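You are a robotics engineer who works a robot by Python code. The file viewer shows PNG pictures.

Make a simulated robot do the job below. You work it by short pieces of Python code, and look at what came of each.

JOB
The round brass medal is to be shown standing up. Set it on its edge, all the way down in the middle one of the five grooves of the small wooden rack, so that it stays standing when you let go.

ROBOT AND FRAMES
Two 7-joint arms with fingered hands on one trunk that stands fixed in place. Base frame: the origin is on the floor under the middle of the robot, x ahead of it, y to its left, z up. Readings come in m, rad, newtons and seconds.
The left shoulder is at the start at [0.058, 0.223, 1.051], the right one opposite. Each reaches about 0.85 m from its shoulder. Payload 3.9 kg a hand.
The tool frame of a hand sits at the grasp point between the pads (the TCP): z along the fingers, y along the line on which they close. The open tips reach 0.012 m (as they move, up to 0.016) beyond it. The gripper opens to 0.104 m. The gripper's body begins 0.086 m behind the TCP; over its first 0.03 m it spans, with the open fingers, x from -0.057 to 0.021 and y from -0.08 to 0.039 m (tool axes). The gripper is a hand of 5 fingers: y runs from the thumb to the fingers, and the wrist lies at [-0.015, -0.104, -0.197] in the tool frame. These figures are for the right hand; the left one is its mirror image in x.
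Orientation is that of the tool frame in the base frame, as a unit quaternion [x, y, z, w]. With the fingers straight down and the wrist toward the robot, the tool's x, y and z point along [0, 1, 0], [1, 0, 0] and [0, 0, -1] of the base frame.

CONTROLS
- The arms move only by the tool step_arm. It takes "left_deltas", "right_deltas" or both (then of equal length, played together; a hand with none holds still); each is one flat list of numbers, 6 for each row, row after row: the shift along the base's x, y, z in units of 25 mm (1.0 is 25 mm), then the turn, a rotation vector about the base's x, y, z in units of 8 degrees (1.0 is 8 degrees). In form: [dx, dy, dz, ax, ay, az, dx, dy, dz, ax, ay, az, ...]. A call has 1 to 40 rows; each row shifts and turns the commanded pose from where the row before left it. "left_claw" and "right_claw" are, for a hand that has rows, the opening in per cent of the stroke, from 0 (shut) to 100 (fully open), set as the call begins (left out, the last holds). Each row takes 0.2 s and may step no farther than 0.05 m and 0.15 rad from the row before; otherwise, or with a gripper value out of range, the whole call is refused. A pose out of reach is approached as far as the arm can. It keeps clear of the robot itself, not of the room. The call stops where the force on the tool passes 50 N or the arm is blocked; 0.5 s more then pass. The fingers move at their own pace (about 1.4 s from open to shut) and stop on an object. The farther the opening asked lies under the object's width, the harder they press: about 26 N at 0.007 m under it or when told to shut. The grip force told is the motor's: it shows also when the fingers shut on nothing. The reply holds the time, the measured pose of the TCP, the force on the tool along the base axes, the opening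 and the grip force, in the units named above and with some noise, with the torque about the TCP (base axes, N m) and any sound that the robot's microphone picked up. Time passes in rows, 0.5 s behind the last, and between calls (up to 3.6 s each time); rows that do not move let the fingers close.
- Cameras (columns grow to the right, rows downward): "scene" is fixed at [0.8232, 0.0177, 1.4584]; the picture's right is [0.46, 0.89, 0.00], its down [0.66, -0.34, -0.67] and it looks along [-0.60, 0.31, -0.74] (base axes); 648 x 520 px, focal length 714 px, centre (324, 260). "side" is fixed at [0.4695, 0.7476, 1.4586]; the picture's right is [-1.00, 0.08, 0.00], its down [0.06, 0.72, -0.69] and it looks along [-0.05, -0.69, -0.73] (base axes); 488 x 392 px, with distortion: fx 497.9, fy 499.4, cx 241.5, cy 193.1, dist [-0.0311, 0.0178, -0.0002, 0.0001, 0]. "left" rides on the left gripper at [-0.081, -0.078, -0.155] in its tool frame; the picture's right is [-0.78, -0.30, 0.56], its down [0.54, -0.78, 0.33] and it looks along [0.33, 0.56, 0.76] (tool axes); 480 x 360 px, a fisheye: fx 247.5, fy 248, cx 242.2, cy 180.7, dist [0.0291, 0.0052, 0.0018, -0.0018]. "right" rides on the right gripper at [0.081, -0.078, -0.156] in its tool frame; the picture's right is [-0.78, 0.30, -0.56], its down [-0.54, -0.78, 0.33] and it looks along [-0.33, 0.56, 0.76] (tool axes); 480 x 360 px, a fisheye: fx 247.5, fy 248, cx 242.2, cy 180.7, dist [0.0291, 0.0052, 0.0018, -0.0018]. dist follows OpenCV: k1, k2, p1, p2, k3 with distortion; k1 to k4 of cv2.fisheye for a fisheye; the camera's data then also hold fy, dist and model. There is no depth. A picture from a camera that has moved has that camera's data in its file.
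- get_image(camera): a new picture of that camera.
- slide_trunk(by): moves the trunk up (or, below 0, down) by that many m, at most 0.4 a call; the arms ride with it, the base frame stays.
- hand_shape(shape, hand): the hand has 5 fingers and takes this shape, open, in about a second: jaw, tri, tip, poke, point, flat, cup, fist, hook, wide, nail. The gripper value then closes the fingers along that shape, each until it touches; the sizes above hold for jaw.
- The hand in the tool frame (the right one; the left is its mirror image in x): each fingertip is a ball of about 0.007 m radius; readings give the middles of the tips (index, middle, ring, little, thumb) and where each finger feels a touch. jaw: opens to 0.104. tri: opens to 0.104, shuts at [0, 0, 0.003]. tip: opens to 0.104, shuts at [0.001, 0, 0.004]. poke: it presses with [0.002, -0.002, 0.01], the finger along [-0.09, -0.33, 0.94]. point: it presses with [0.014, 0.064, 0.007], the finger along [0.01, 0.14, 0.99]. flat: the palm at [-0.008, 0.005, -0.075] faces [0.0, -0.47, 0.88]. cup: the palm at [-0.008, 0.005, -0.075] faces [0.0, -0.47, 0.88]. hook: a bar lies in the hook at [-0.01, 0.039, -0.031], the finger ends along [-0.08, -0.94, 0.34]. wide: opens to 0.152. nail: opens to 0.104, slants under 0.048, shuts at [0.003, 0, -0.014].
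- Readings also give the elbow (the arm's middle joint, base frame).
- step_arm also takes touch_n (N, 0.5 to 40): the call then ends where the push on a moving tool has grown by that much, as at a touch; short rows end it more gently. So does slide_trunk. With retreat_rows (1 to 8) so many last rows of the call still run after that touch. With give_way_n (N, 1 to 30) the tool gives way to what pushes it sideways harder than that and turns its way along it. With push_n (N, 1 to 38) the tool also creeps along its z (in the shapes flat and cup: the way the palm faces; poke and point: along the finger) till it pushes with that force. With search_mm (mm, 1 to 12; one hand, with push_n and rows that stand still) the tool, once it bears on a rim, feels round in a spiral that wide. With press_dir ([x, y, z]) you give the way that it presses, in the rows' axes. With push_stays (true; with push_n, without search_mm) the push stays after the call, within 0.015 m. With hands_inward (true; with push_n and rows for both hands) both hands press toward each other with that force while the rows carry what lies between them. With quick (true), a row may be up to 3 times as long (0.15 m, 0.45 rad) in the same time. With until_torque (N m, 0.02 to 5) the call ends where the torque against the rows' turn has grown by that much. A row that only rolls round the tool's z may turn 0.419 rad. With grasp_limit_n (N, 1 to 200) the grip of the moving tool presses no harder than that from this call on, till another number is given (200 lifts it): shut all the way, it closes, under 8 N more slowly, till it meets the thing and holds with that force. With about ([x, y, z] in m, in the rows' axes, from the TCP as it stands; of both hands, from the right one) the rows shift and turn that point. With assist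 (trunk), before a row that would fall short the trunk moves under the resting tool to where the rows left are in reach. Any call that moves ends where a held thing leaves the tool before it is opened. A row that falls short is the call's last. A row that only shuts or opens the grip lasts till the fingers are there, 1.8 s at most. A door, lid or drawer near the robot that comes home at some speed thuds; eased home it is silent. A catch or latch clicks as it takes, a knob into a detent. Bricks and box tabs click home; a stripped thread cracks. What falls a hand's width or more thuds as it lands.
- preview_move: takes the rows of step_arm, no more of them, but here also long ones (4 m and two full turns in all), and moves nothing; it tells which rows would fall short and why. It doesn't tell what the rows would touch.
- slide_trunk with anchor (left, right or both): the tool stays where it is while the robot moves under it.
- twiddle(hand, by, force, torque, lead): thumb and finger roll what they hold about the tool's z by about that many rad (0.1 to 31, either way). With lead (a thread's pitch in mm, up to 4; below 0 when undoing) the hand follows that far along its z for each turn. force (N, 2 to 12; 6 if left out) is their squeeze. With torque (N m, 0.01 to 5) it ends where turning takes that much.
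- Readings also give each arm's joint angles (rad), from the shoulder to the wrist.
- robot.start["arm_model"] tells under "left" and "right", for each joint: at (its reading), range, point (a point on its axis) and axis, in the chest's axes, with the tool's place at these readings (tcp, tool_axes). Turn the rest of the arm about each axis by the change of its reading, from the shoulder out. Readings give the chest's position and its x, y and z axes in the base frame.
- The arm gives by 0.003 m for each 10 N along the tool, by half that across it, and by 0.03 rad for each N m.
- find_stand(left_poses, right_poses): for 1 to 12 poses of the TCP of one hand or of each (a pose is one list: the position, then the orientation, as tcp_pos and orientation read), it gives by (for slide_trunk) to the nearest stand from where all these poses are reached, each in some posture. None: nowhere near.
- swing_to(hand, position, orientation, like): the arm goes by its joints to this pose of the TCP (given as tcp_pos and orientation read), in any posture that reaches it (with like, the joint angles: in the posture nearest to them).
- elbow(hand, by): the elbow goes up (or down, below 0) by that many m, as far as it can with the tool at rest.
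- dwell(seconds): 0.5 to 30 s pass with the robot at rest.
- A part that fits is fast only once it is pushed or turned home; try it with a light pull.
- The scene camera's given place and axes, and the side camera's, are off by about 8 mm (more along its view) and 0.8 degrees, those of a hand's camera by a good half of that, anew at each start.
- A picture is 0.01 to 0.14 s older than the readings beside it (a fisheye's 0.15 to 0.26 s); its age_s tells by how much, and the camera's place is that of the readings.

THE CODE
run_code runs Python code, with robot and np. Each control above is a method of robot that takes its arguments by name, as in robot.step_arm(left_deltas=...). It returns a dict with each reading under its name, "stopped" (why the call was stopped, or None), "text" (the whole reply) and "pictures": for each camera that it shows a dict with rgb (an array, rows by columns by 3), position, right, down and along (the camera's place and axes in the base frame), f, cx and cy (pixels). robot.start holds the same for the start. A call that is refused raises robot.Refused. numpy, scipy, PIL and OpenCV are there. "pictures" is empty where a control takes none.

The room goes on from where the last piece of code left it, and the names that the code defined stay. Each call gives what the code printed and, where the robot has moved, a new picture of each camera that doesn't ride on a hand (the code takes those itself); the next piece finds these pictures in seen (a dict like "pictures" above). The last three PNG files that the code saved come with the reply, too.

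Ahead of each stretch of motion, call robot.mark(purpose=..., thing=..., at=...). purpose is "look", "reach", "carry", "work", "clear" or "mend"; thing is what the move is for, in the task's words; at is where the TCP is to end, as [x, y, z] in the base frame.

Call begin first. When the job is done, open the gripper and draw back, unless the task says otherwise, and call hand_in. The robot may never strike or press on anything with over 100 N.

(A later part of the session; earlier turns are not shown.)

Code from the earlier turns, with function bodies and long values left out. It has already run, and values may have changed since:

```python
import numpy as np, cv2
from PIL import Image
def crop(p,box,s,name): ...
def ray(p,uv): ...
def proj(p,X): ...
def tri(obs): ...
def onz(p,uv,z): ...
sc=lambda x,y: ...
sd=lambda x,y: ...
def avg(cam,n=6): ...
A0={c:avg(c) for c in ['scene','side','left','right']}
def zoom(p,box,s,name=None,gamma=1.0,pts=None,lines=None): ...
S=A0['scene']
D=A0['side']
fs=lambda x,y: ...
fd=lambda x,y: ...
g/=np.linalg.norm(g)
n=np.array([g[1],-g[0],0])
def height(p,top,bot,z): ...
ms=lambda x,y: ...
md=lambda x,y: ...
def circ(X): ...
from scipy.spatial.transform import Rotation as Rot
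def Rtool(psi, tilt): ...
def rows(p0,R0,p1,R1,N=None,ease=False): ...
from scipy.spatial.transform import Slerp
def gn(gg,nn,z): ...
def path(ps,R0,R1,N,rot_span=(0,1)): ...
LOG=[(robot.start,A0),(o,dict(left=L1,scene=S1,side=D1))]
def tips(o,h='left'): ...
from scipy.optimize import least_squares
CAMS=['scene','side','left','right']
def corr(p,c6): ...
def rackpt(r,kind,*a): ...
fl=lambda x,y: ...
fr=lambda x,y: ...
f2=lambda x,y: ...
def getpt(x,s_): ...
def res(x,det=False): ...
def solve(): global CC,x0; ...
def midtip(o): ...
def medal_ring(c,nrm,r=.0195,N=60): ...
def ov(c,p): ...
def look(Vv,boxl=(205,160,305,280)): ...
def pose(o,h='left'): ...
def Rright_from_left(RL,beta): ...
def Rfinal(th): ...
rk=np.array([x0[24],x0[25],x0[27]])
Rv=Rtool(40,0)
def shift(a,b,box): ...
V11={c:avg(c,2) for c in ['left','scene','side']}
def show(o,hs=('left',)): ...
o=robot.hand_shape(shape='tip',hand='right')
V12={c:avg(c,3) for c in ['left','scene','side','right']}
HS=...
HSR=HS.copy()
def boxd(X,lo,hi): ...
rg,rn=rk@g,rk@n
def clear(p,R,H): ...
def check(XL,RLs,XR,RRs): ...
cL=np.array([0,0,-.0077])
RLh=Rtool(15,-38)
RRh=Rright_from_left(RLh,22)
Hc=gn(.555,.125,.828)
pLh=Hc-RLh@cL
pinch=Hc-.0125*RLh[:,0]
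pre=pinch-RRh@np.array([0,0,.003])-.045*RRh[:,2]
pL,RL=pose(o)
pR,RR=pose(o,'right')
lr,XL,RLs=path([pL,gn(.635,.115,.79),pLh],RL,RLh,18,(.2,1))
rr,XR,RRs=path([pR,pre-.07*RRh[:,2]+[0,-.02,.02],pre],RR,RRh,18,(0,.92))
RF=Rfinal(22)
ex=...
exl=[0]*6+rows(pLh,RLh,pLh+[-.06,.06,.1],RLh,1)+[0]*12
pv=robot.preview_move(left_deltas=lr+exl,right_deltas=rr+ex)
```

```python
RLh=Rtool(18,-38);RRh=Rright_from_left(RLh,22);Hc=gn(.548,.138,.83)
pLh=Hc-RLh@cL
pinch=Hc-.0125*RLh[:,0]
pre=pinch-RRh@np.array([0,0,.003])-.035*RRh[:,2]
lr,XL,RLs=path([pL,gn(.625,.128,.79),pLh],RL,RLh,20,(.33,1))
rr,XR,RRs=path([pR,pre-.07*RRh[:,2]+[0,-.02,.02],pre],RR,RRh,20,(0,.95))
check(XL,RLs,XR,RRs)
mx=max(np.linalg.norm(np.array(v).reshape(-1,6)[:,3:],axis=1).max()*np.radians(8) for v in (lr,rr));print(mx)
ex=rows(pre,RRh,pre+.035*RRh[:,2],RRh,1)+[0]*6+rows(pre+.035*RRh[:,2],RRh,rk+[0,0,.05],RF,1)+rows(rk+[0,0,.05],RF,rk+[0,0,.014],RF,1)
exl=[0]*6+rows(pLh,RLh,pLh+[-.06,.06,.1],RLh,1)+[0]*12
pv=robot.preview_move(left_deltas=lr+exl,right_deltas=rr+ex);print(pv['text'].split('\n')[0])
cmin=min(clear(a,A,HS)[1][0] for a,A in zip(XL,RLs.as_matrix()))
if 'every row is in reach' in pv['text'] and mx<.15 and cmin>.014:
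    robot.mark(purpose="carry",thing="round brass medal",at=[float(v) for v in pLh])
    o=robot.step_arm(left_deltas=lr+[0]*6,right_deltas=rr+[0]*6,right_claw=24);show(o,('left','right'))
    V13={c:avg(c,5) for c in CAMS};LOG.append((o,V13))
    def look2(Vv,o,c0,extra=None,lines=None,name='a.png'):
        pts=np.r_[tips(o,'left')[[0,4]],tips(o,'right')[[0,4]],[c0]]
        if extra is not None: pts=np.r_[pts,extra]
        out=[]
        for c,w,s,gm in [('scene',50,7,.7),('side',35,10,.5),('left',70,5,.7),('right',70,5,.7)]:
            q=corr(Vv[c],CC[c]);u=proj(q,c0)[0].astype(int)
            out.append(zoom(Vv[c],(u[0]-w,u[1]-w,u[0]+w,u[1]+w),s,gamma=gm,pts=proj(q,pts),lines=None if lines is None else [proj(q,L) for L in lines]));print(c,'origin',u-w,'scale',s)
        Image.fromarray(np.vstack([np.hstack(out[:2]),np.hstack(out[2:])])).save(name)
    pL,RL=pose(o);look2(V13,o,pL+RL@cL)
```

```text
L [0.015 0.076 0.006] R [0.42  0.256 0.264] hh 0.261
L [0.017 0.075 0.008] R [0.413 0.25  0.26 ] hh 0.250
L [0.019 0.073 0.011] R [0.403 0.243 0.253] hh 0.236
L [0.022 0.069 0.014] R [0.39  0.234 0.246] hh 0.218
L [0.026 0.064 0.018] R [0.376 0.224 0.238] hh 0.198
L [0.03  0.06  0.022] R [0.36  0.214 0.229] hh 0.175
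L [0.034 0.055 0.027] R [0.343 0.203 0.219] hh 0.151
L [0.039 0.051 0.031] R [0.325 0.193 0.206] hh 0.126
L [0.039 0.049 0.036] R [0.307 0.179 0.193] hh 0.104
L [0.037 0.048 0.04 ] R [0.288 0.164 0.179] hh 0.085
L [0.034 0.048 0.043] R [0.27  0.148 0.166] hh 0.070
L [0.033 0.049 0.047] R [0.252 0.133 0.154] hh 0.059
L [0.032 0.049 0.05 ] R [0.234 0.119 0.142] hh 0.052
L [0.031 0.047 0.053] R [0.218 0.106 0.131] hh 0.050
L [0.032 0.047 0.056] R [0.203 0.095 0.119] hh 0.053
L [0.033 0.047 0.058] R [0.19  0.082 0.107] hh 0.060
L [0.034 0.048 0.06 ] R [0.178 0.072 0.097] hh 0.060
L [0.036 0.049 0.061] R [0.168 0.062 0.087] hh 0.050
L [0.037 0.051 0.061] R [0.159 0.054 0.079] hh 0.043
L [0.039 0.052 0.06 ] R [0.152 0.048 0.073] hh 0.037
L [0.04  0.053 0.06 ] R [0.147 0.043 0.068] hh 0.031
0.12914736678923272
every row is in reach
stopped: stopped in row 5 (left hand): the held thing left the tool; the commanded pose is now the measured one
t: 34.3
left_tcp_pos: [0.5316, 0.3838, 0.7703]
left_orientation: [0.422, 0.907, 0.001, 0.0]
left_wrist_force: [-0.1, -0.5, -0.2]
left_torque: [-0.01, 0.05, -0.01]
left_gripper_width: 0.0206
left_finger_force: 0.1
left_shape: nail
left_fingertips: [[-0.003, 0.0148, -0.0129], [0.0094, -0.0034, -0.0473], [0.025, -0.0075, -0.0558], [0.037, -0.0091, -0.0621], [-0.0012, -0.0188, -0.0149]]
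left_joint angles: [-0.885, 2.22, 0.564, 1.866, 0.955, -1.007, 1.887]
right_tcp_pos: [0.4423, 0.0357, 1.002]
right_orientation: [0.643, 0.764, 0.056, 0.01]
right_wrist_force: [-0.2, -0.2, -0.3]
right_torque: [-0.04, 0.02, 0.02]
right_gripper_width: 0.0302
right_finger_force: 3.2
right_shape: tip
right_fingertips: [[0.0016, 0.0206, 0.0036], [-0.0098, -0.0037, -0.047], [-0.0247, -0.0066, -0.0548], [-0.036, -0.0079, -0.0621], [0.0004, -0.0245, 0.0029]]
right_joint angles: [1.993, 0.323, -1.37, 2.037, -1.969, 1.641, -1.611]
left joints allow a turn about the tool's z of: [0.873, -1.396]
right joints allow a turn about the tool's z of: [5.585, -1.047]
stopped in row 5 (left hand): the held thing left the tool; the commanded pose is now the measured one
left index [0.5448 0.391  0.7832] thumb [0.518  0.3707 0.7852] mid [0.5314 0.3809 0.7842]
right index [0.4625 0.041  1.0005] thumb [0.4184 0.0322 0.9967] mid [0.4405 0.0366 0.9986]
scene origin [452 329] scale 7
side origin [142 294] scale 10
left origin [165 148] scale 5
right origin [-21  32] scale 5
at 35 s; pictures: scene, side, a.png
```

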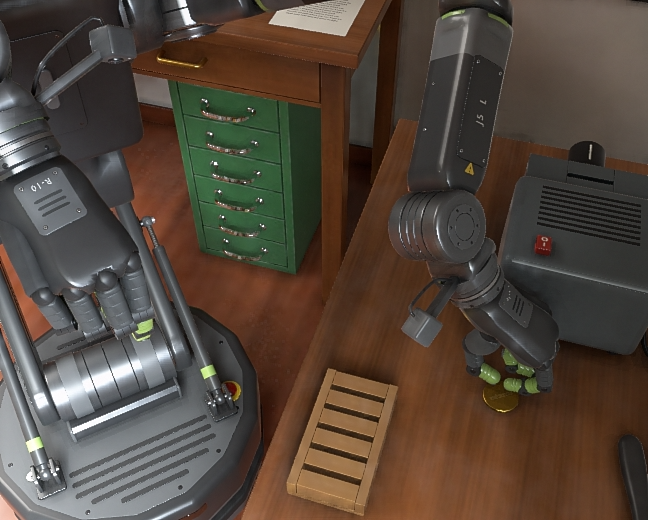

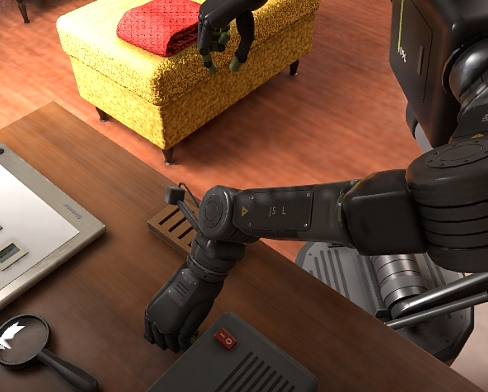

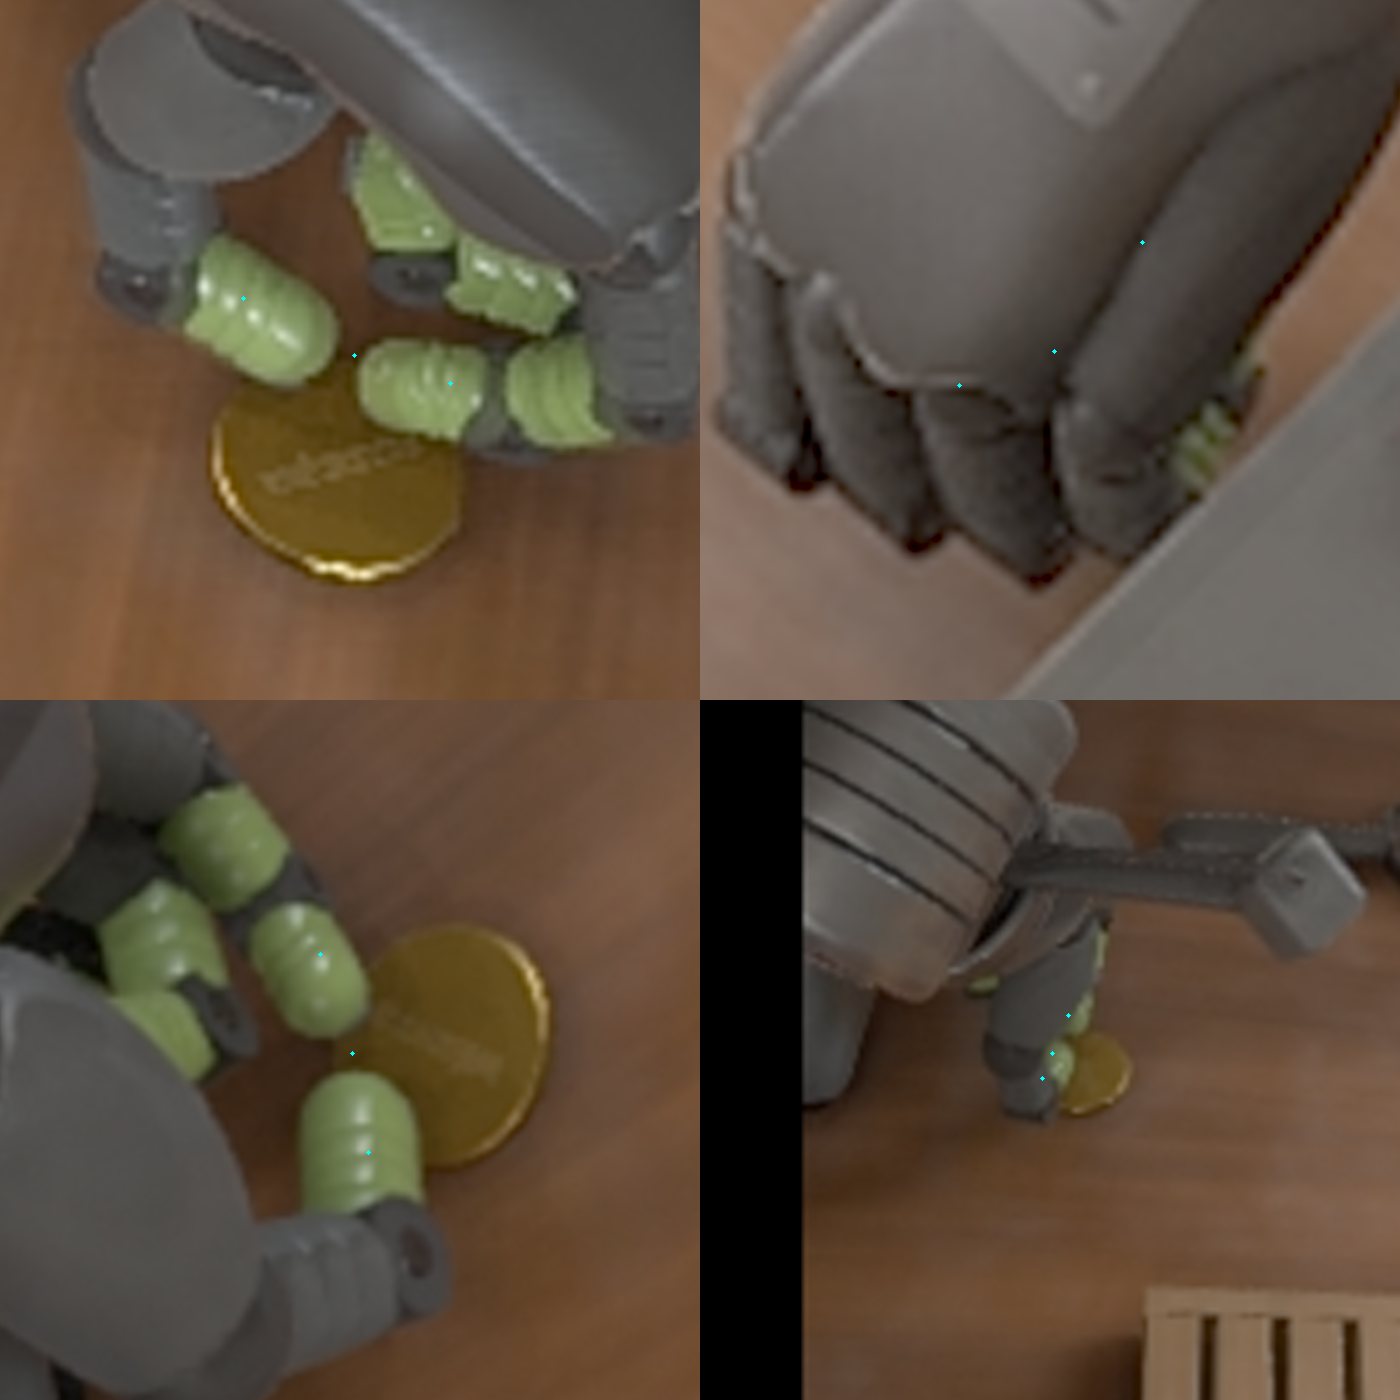

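```python
# medal now
qs=corr(V13['scene'],CC['scene']);ql=corr(V13['left'],CC['left'])
print(circ(onz(qs,[(452+x/7,329+y/7) for x,y in [(225,405),(212,450),(230,505),(290,555),(350,575),(420,558),(460,515),(465,475)]],.7637)))
print(circ(onz(ql,[(165+x/5,148+(y-700)/5) for x,y in [(375,965),(420,932),(465,923),(525,955),(548,1020),(530,1095),(490,1145),(440,1166)]],.7637)))
# desk edge: colour step along scan lines
from scipy.ndimage import map_coordinates,gaussian_filter1d
def edge_scan(p,cam,ns,z=.760,g0=.405,g1=.455):
    q=corr(p,CC[cam]);gs=np.arange(g0,g1,.0002);out=[]
    for nn in ns:
        prof=0
        for dn in np.linspace(-.008,.008,9):
            u=proj(q,[gn(k,nn+dn,z) for k in gs])
            prof=prof+np.stack([map_coordinates(p['f32'][...,c],[u[:,1],u[:,0]],order=1) for c in range(3)],1)
        d=np.linalg.norm(gaussian_filter1d(prof/9,3,axis=0,order=1),axis=1);out.append(gs[d.argmax()])
    return np.array(out)
print('scene',edge_scan(S,'scene',[-.2,-.1,0,.05,.1,.15,.2,.3]))
print('side',edge_scan(D,'side',[.1,.15,.2,.3,.4]))
print('left',edge_scan(A0['left'],'left',[-.05,0,.05,.1,.2,.3]))
print('right',edge_scan(A0['right'],'right',[.1,.15,.2,.3]))
zoom(V13['right'],(0,60,300,300),4,'a.png',gamma=.6)
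zoom(V13['scene'],(230,200,420,460),4,'b.png',gamma=.6)
pL,RL=pose(o);pR,RR=pose(o,'right')
E=gn(.43,.07,.762);RLe=Rtool(-45,0)
for sgn in [1,-1]:
  for be in [0,15,30]:
    a=np.radians(45+be);z=np.array([np.cos(a),np.sin(a),0]);y=np.array([0,0,sgn*1.]);RRe=np.stack([np.cross(y,z),y,z],1)
    pe=E-.0125*g-.003*z
    lr=rows(pL,RL,E-[0,0,.008],RLe,1)+[0]*12+rows(E,RLe,E+[-.02,.12,.15],RLe,1)+[0]*18
    rr=[0]*6+rows(pR,RR,pe-.05*z,RRe,1)+rows(pe-.05*z,RRe,pe,RRe,1)+[0]*6+rows(pe,RRe,pe+[0,0,.07],RRe,1)+rows(pe+[0,0,.07],RRe,rk+[0,0,.05],RF,1)+rows(rk+[0,0,.05],RF,rk+[0,0,.014],RF,1)
    pv=robot.preview_move(left_deltas=lr,right_deltas=rr);print(sgn,be,[l for l in pv['text'].split('\n') if 'fingertips' not in l])
```

```text
(array([0.5405, 0.3772]), np.float64(0.019771807404939373), array([-0.0001,  0.0001,  0.0001, -0.0004,  0.0003, -0.0001,  0.0001,
       -0.    ]))
(array([0.5373, 0.3789]), np.float64(0.019704450289256725), array([-0.0002, -0.0001,  0.0002,  0.0002, -0.0001, -0.0003,  0.0001,
        0.0002]))
scene [0.425  0.4242 0.4234 0.4228 0.4236 0.4528 0.4524 0.4214]
side [0.4248 0.424  0.4236 0.4224 0.4216]
left [0.4242 0.4234 0.423  0.4226 0.4218 0.4206]
right [0.4224 0.422  0.4212 0.4146]
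1 0 ["right hand would fall short: row 2, 3, 4, 5, 6, 7 (row 2: the arm would meet the robot's body; short by 0.173 m and 0.838 rad; another posture of the arm reaches the last pose; with assist the robot looks for a place from which the rows are in reach)"]
1 15 ['right hand would fall short: row 2, 3, 4, 5, 6, 7 (row 2: joint 5 at its end (1 is at the shoulder); short by 0.199 m and 1.03 rad; another posture of the arm reaches the last pose; with assist the robot looks for a place from which the rows are in reach)']
1 30 ['right hand would fall short: row 2, 3, 4, 5, 6, 7 (row 2: joint 5 at its end (1 is at the shoulder); short by 0.209 m and 1.187 rad; another posture of the arm reaches the last pose; with assist the robot looks for a place from which the rows are in reach)']
-1 0 ['every row is in reach']
-1 15 ['right hand would fall short: row 2, 3, 4 (row 2: joint 5 at its end (1 is at the shoulder); short by 0.028 m and 0.227 rad; another posture of the arm reaches the last pose; with assist the robot looks for a place from which the rows are in reach)']
-1 30 ['every row is in reach']
at 35 s; pictures: scene, side, a.png, b.png
```

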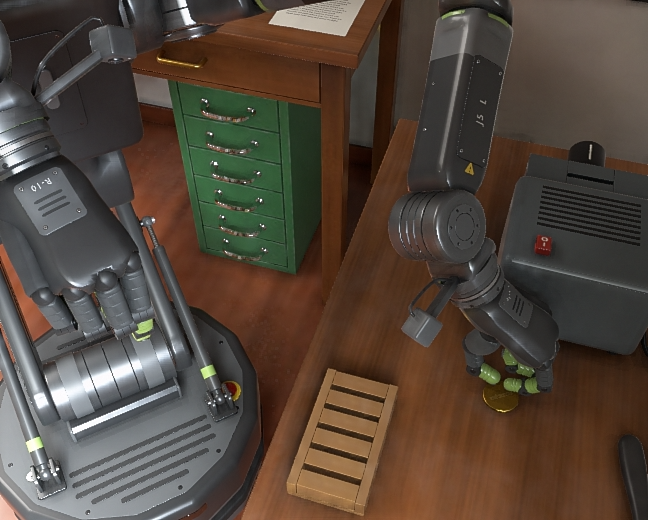

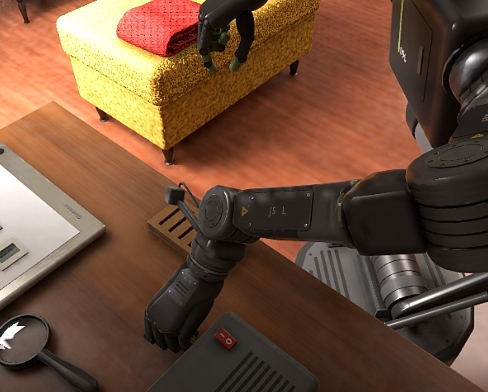

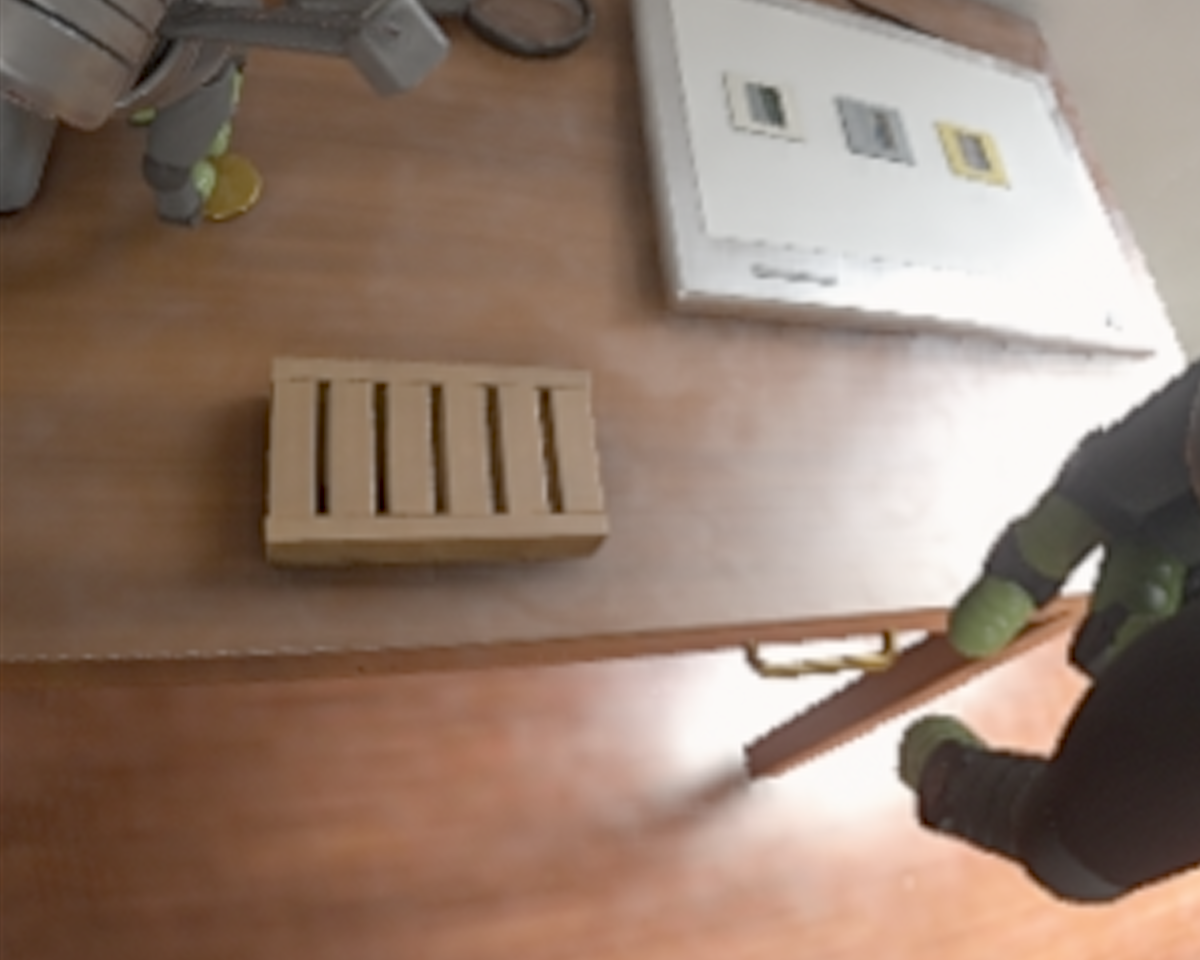

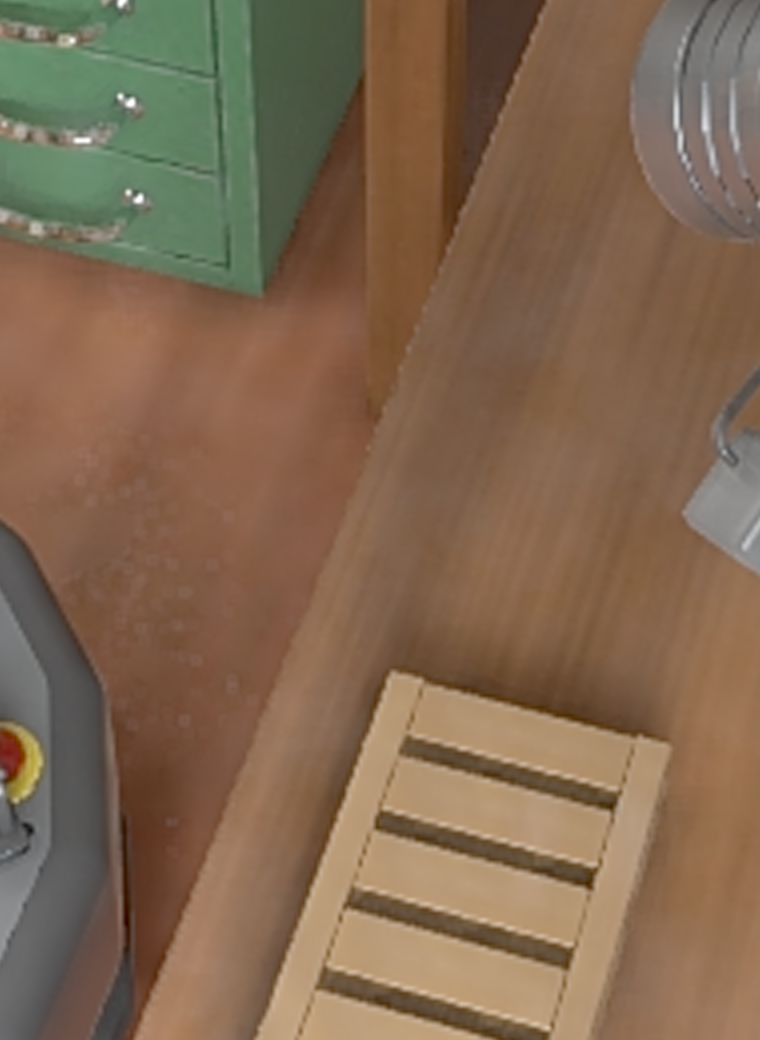

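```python
oo=robot.get_image(camera='left');print(oo.keys());print(oo['text'][:600])
V14={c:avg(c,4) for c in ['left','scene']}
def fit_medal(p,cam,c0,z=.7637,arc=None,verbose=True):
    # radial search for the brass/wood colour step, robust circle fit
    q=corr(p,CC[cam]);im=p['f32'];rs=np.arange(.015,.025,.0001);P_=[]
    for a in np.radians(np.arange(0,360,6)):
        d=np.array([np.cos(a),np.sin(a),0]);u=proj(q,np.array([c0[0],c0[1],z])+rs[:,None]*d)
        c=np.stack([map_coordinates(im[...,k],[u[:,1],u[:,0]],order=1) for k in range(3)],1)
        f=(c[:,1]-c[:,2])/(c.sum(1)+1)
        if (c[:,1]>c[:,0]).any(): continue
        df=-gaussian_filter1d(f,4,order=1);P_.append(np.array([c0[0],c0[1],z])+rs[df.argmax()]*d)
    P_=np.array(P_);s=least_squares(lambda v:np.linalg.norm(P_[:,:2]-v[:2],axis=1)-v[2],[c0[0],c0[1],.02],loss='cauchy',f_scale=.0004)
    return s.x,len(P_)
print(fit_medal(V14['scene'],'scene',[.540,.3775]),fit_medal(V14['left'],'left',[.539,.378]))
print(V14['left']['position'],V13['left']['position'])
a=zoom(V14['left'],(200,170,300,270),7,gamma=.7,lines=[proj(corr(V14['left'],CC['left']),medal_ring(np.array([.539,.378,.7637]),[0,0,1],.0198))])
b=zoom(V14['scene'],(465,355,535,425),10,gamma=.7,lines=[proj(corr(V14['scene'],CC['scene']),medal_ring(np.array([.539,.378,.7637]),[0,0,1],.0198))])
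Image.fromarray(np.hstack([a,b])).save('a.png')
AM=robot.start['arm_model']
CP=np.array(o['chest position']);CA=np.array(o['chest axes']).T
def fk(h,q,allp=False):
    m=AM[h];Rr=np.eye(3);t=np.zeros(3);pts=[]
    for i in range(7):
        pt=np.array(m['point'][i]);pts.append(CP+CA@(Rr@pt+t))
        Ri=Rot.from_rotvec(np.array(m['axis'][i])*(q[i]-m['at'][i])).as_matrix()
        t=t+Rr@(pt-Ri@pt);Rr=Rr@Ri
    p=CP+CA@(Rr@np.array(m['tcp'])+t);R=CA@Rr@np.array(m['tool_axes']).T
    return (p,R,np.array(pts)) if allp else (p,R)
print(fk('right',o['right_joint angles']),pose(o,'right'))
def ik(h,p,R,q0):
    rg_=np.array(AM[h]['range']);mid=rg_.mean(1);hw=np.diff(rg_,axis=1)[:,0]/2
    def f(q):
        a,B=fk(h,q);return np.r_[(a-p)*100,Rot.from_matrix(B@R.T).as_rotvec()*20,.1*((q-mid)/hw)**3]
    s=least_squares(f,q0,bounds=(rg_[:,0],rg_[:,1]));return s.x,np.linalg.norm(s.fun[:6])
def Redge(be,sgn=-1):
    a=np.radians(45+be);z=np.array([np.cos(a),np.sin(a),0]);y=np.array([0,0,sgn*1.]);return np.stack([np.cross(y,z),y,z],1)
for be in [0,15,30,45]:
    q=np.array(o['right_joint angles']);RRe=Redge(be);pe=gn(.413,.07,.762);sl=Slerp([0,1],Rot.from_matrix([RR,RRe]));worst=0;qs_=[]
    for s in np.linspace(0,1,9)[1:]:
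        q,e=ik('right',pR+(pe-pR)*s,sl(s).as_matrix(),q);worst=max(worst,e);qs_.append(q)
    print(be,round(worst,3),q,'min j5',np.array(qs_)[:,4].min(),'elbow',fk('right',q,True)[2][3])
```

```text
dict_keys(['stopped', 'text', 'taken', 'pictures'])
taken
(array([0.5398, 0.3787, 0.0195]), 42) (array([0.5359, 0.3785, 0.0202]), 43)
[0.5238 0.2712 0.9265] [0.5238 0.2712 0.9265]
(array([0.4416, 0.034 , 1.0013]), array([[-0.1725,  0.9811,  0.0879],
       [ 0.9834,  0.1664,  0.0721],
       [ 0.0561,  0.0989, -0.9936]])) (array([0.4423, 0.0357, 1.002 ]), array([[-0.1732,  0.981 ,  0.0873],
       [ 0.9832,  0.1671,  0.0727],
       [ 0.0567,  0.0984, -0.9935]]))
0 0.002 [ 1.5714 -0.3306 -2.1148  1.8553 -2.8623  1.278   1.8765] min j5 -2.8623399999982824 elbow [ 0.3562 -0.1012  0.9942]
15 0.965 [ 1.6212 -0.1913 -2.0921  1.9067 -2.8623  0.9874  1.6651] min j5 -2.8623399999999997 elbow [ 0.3728 -0.1444  1.008 ]
30 0.001 [ 0.8525  0.1007 -1.4185  1.8891 -2.7009  0.9482  0.3461] min j5 -2.700914769538408 elbow [ 0.2686 -0.237   0.8025]
45 0.0 [ 1.0009  0.1473 -1.4478  1.7951 -2.2572  0.7878 -0.0314] min j5 -2.2571739582525363 elbow [ 0.3023 -0.2522  0.8367]
at 35 s; pictures: a.png
```

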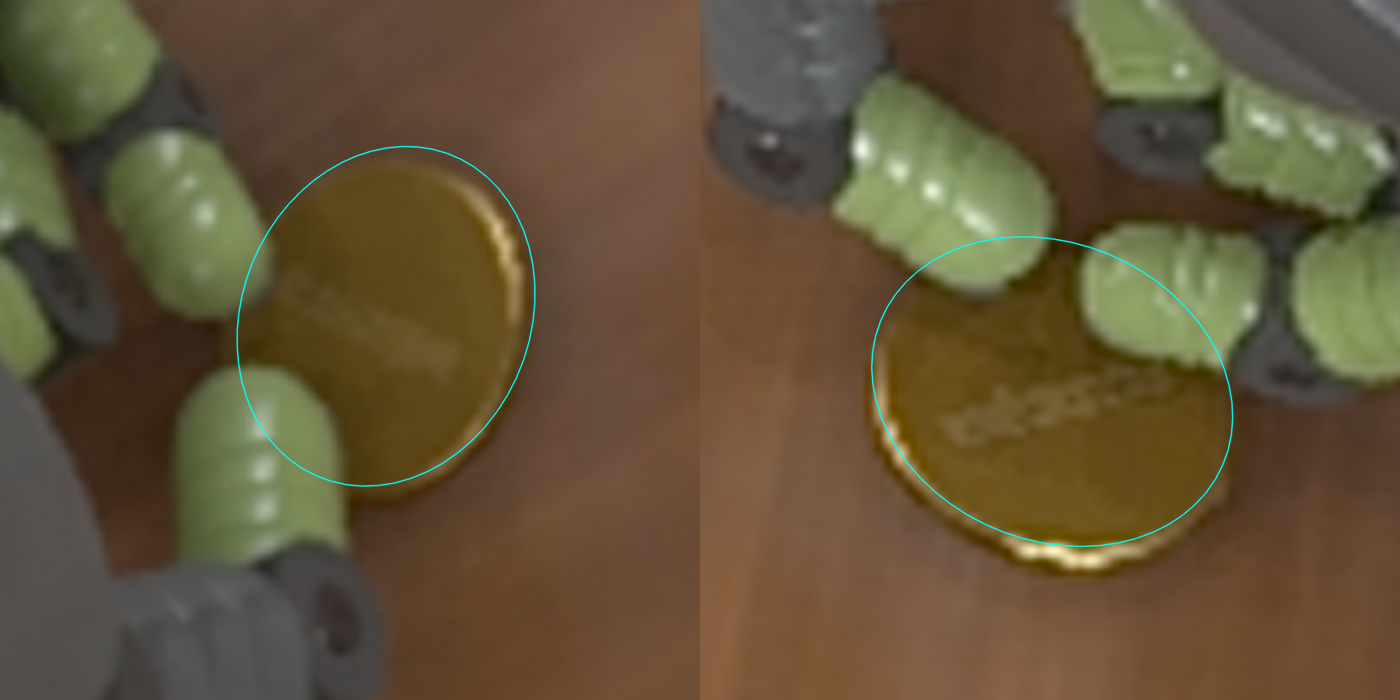

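```python
mc=np.array([.5383,.3783,.7637]);Rv=Rtool(40,0)
p0,R0=pose(o)
tgt=np.array([mc[0],mc[1],.7775])-Rv@np.array([-.0008,-.001,-.0135])
robot.mark(purpose="mend",thing="round brass medal",at=[float(tgt[0]),float(tgt[1]),.754])
r=rows(p0,R0,tgt,Rv,5)+rows([0,0,0],Rv,[0,0,-.012],Rv,7)
o=robot.step_arm(left_deltas=r,left_claw=46,touch_n=3);show(o);print('tgt',tgt)
V15={c:avg(c,4) for c in ['left','scene','side']};LOG.append((o,V15));T=tips(o);look(V15,(190,160,300,285))
```

```text
stopped: stopped in row 12 (left hand): the force on the tool changed by as much as was asked; the commanded pose now lies on the row's line, as far along as the tool got
t: 38.0
left_tcp_pos: [0.5407, 0.3803, 0.754]
left_orientation: [0.422, 0.907, 0.0, 0.0]
left_wrist_force: [0.1, 0.6, 0.0]
left_torque: [-0.02, 0.0, 0.0]
left_gripper_width: 0.0481
left_finger_force: 0.0
left_shape: nail
left_fingertips: [[-0.0006, 0.0316, -0.0137], [0.0094, -0.0034, -0.0473], [0.0252, -0.007, -0.055], [0.0366, -0.0076, -0.0611], [-0.0008, -0.0325, -0.0134]]
left_touch: [-, -, -, -, [0.0014, -0.0276, -0.0066]]
left_joint angles: [-0.942, 2.257, 0.576, 1.824, 0.941, -0.983, 1.918]
left joints allow a turn about the tool's z of: [0.873, -1.222]
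stopped in row 12 (left hand): the force on the tool changed by as much as was asked; the commanded pose now lies on the row's line, as far along as the tool got
left index [0.5653 0.4002 0.7677] thumb [0.5164 0.3588 0.7674] mid [0.5408 0.3795 0.7675]
tgt [0.5386 0.3796 0.764 ]
at 38 s; pictures: scene, side, a.png, b.png
```

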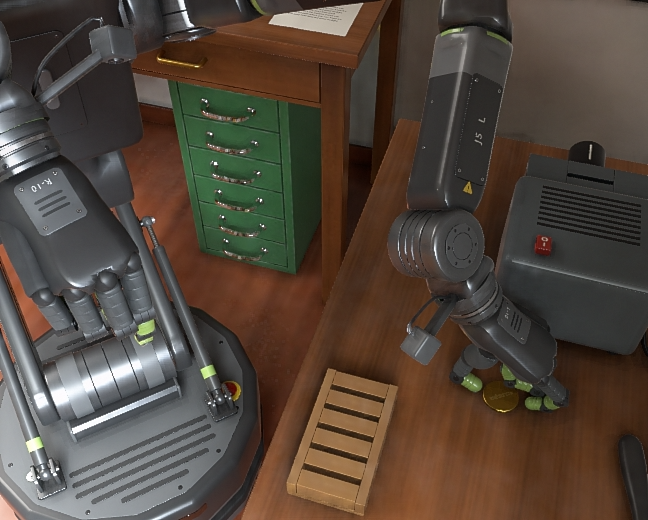

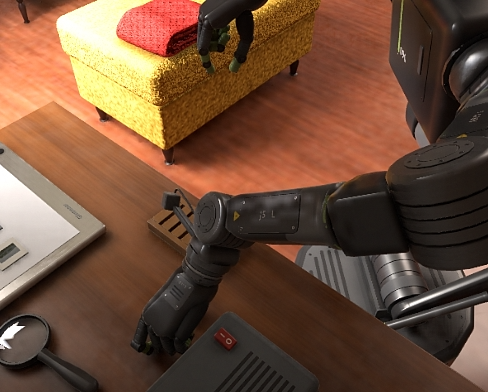

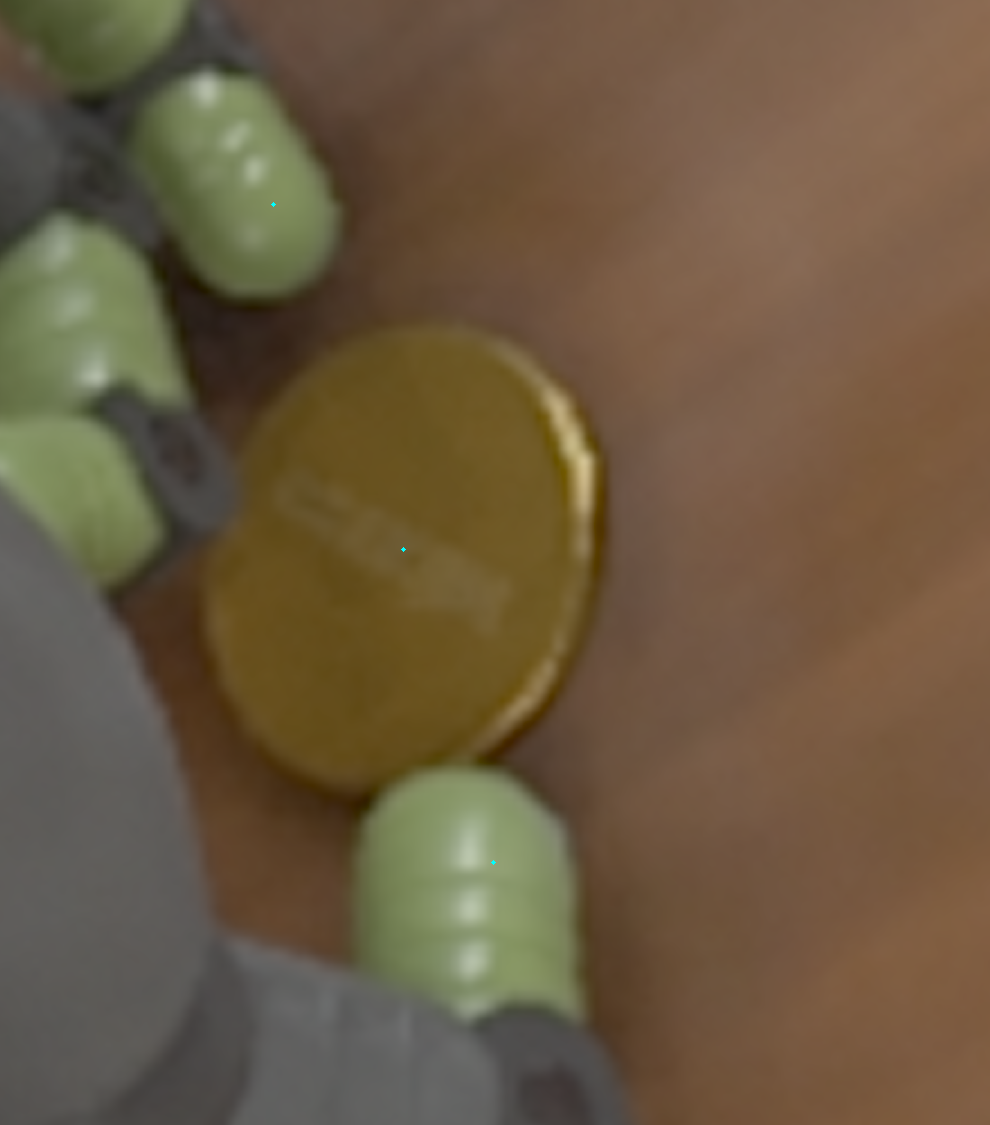

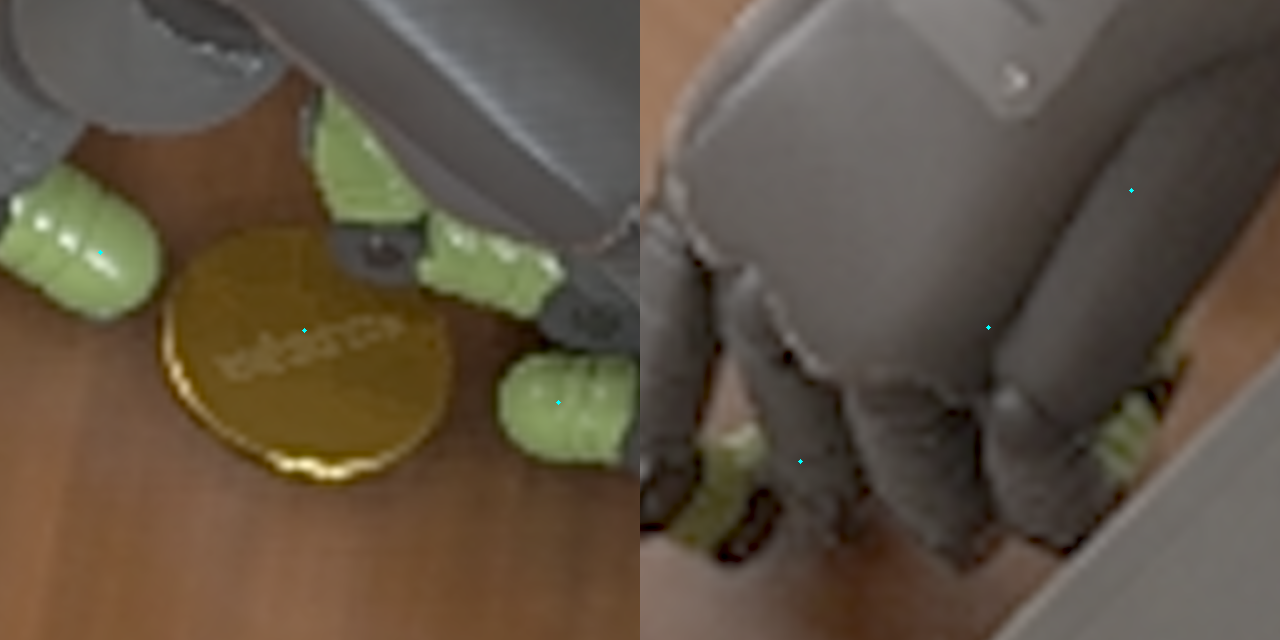

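```python
p0,R0=pose(o);RLe=Rtool(-45,0)
pend=gn(.450,.068,p0[2])
lr,XL,RLs=path([p0,gn(.56,.085,p0[2]),pend],R0,RLe,24,(.3,1))
cl=np.array([clear(a,A,HS)[1][:2] for a,A in zip(XL,RLs.as_matrix())]);print('min clearance projector, rack',cl.min(0))
hh=min((np.linalg.norm(clear(a,A,HS)[0][:,None]-clear(*pose(o,'right'),HSR)[0][None],axis=2)-HS[:,3][:,None]-HSR[:,3][None]).min() for a,A in zip(XL,RLs.as_matrix()));print('hand-hand',hh)
pv=robot.preview_move(left_deltas=lr);print(pv['text'].split('\n')[0],np.linalg.norm(np.array(lr).reshape(-1,6)[:,3:],axis=1).max()*np.radians(8))
if 'every row is in reach' in pv['text'] and cl.min()>.015 and hh>.03:
    o=robot.step_arm(left_deltas=[0]*36,left_claw=0,grasp_limit_n=4,push_n=4);show(o)
    if .030<o['left_gripper_width']<.041:
        robot.mark(purpose="carry",thing="round brass medal",at=[float(v) for v in pend])
        o=robot.step_arm(left_deltas=lr,push_n=3.5);show(o)
    V16={c:avg(c,4) for c in CAMS};LOG.append((o,V16));pL,RL=pose(o);look2(V16,o,pL+RL@np.array([0,0,-.0105]))
```

```text
min clearance projector, rack [0.0131 0.0266]
hand-hand 0.18254304477014982
every row is in reach 0.11474471742805059
at 38 s; pictures: scene, side
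```

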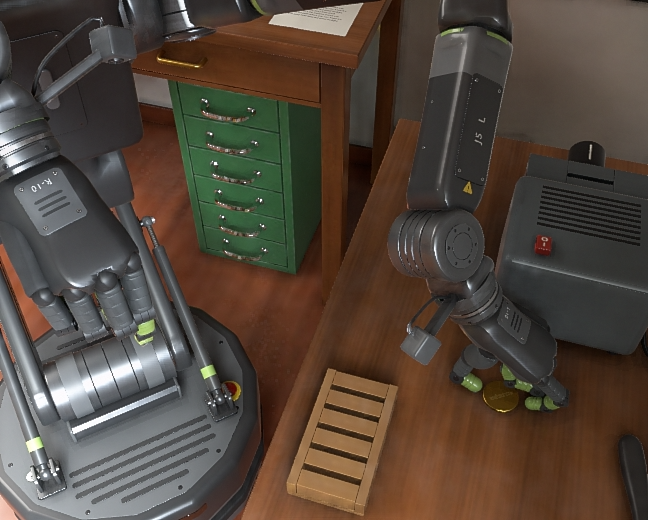

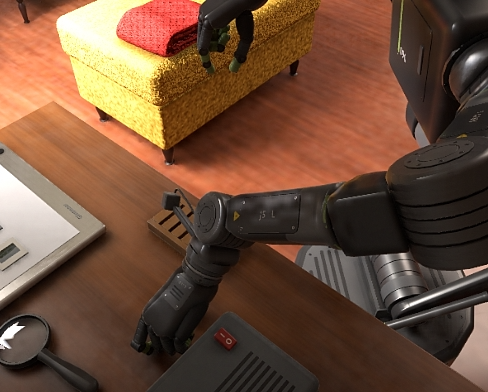

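```python
lr,XL,RLs=path([p0,gn(.56,.098,p0[2]),pend],R0,RLe,24,(.36,1))
cl=np.array([clear(a,A,HS)[1][:2] for a,A in zip(XL,RLs.as_matrix())]);print('min clearance projector, rack',cl.min(0))
mx=np.linalg.norm(np.array(lr).reshape(-1,6)[:,3:],axis=1).max()*np.radians(8)
pv=robot.preview_move(left_deltas=lr);print(pv['text'].split('\n')[0],mx)
if 'every row is in reach' in pv['text'] and cl.min()>.015 and mx<.15:
    o=robot.step_arm(left_deltas=[0]*36,left_claw=0,grasp_limit_n=4,push_n=4);show(o)
    if .030<o['left_gripper_width']<.041:
        robot.mark(purpose="carry",thing="round brass medal",at=[float(v) for v in pend])
        o=robot.step_arm(left_deltas=lr,push_n=3.5);show(o)
    V16={c:avg(c,4) for c in CAMS};LOG.append((o,V16));pL,RL=pose(o);look2(V16,o,pL+RL@np.array([0,0,-.0105]))
```

```text
min clearance projector, rack [0.0231 0.0202]
every row is in reach 0.1255020346869301
stopped: None
t: 40.5
left_tcp_pos: [0.5405, 0.3804, 0.7541]
left_orientation: [0.421, 0.907, 0.001, 0.0]
left_wrist_force: [-1.5, -1.7, 5.5]
left_mean force: [-1.18, -0.4, 4.9]
left_torque: [0.04, -0.05, 0.04]
left_gripper_width: 0.0344
left_finger_force: 4.4
left_shape: nail
left_fingertips: [[-0.0019, 0.0225, -0.0143], [0.0087, -0.0036, -0.0548], [0.0255, -0.005, -0.062], [0.036, -0.0072, -0.068], [-0.0022, -0.0258, -0.0144]]
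left_touch: [[-0.0017, 0.0193, -0.0092], -, -, -, [-0.0013, -0.0206, -0.0088]]
left_joint angles: [-0.944, 2.255, 0.576, 1.826, 0.935, -0.983, 1.922]
left joints allow a turn about the tool's z of: [0.873, -1.222]
left index [0.5589 0.3934 0.7684] thumb [0.5222 0.362  0.7685] mid [0.5406 0.3777 0.7684]
stopped: None
t: 45.8
left_tcp_pos: [0.3624, 0.2739, 0.7557]
left_orientation: [0.924, 0.382, 0.0, 0.002]
left_wrist_force: [1.4, 0.6, 4.8]
left_torque: [-0.01, 0.0, -0.02]
left_gripper_width: 0.0342
left_finger_force: 3.8
left_shape: nail
left_fingertips: [[-0.002, 0.0239, -0.0151], [0.0087, -0.0036, -0.0548], [0.0255, -0.005, -0.062], [0.036, -0.0072, -0.068], [-0.0005, -0.026, -0.015]]
left_touch: [[-0.0013, 0.0184, -0.0088], -, -, -, [-0.0013, -0.0205, -0.0085]]
left_joint angles: [-0.424, 2.114, -0.105, 2.299, 0.536, -0.115, 1.004]
left joints allow a turn about the tool's z of: [4.887, -0.698]
left index [0.3778 0.2556 0.7709] thumb [0.3437 0.292  0.7706] mid [0.3608 0.2738 0.7707]
scene origin [292 265] scale 7
side origin [245 230] scale 10
left origin [161 149] scale 5
right origin [-58 138] scale 5
at 46 s; pictures: scene, side, a.png
```

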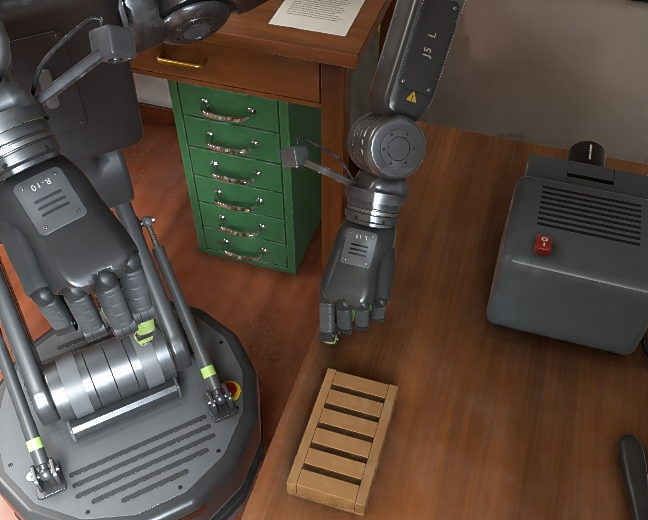

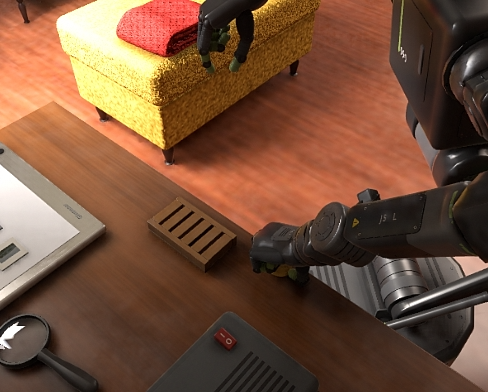

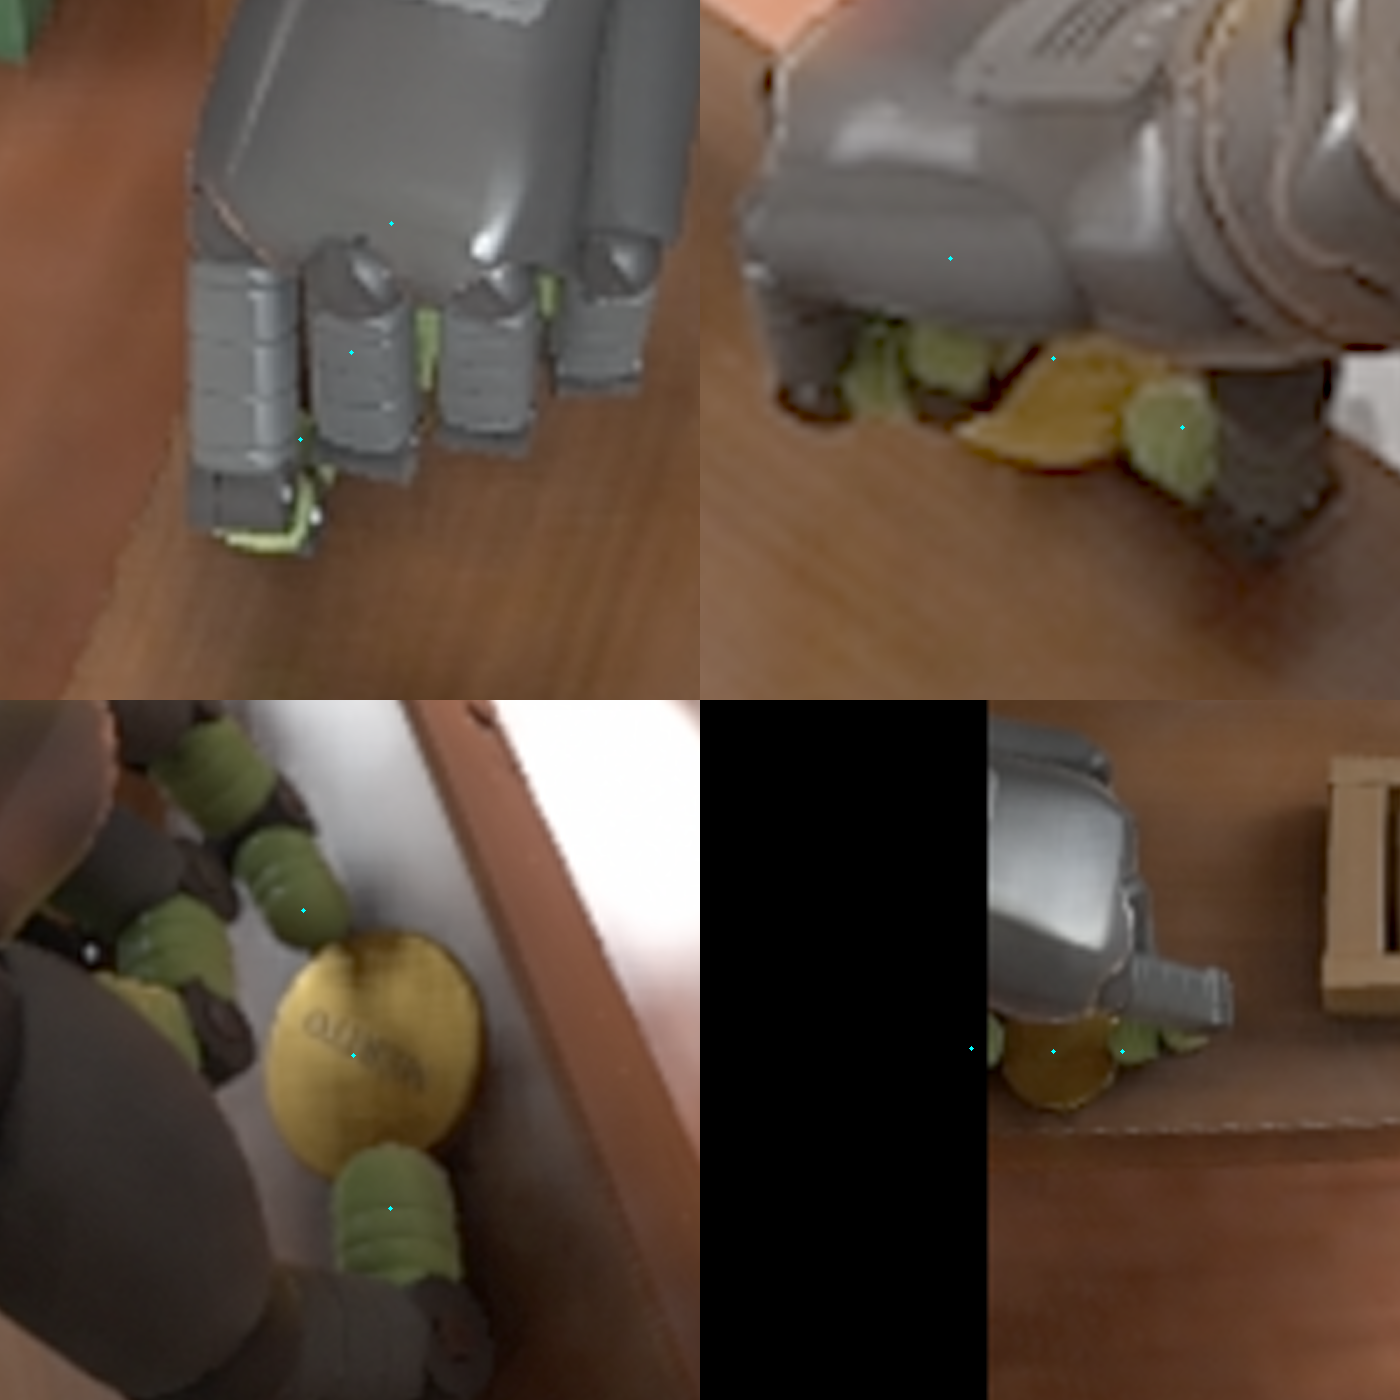

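```python
zt=.7615
ql=corr(V16['left'],CC['left']);qr=corr(V16['right'],CC['right'])
zoom(V16['left'],(200,150,310,290),8,'a.png',gamma=.8)
zoom(V16['right'],(0,185,90,245),12,'b.png',gamma=.7)
def gnz(X): X=np.array(X);return np.stack([X@g,X@n,X[...,2]],-1)
print(edge_scan(V16['left'],'left',[.04,.06,.08,.1,.12],zt,.412,.432))
print(fit_medal(V16['left'],'left',pL[:2],zt+.0037),fit_medal(V16['right'],'right',pL[:2],zt+.0037), gnz(pL))
```

```text
[0.421  0.4206 0.4232 0.4228 0.4224]
(array([0.3603, 0.2732, 0.0199]), 50) (array([0.3616, 0.2732, 0.0185]), 50) [0.4493 0.067  0.7557]
at 46 s; pictures: a.png, b.png
```

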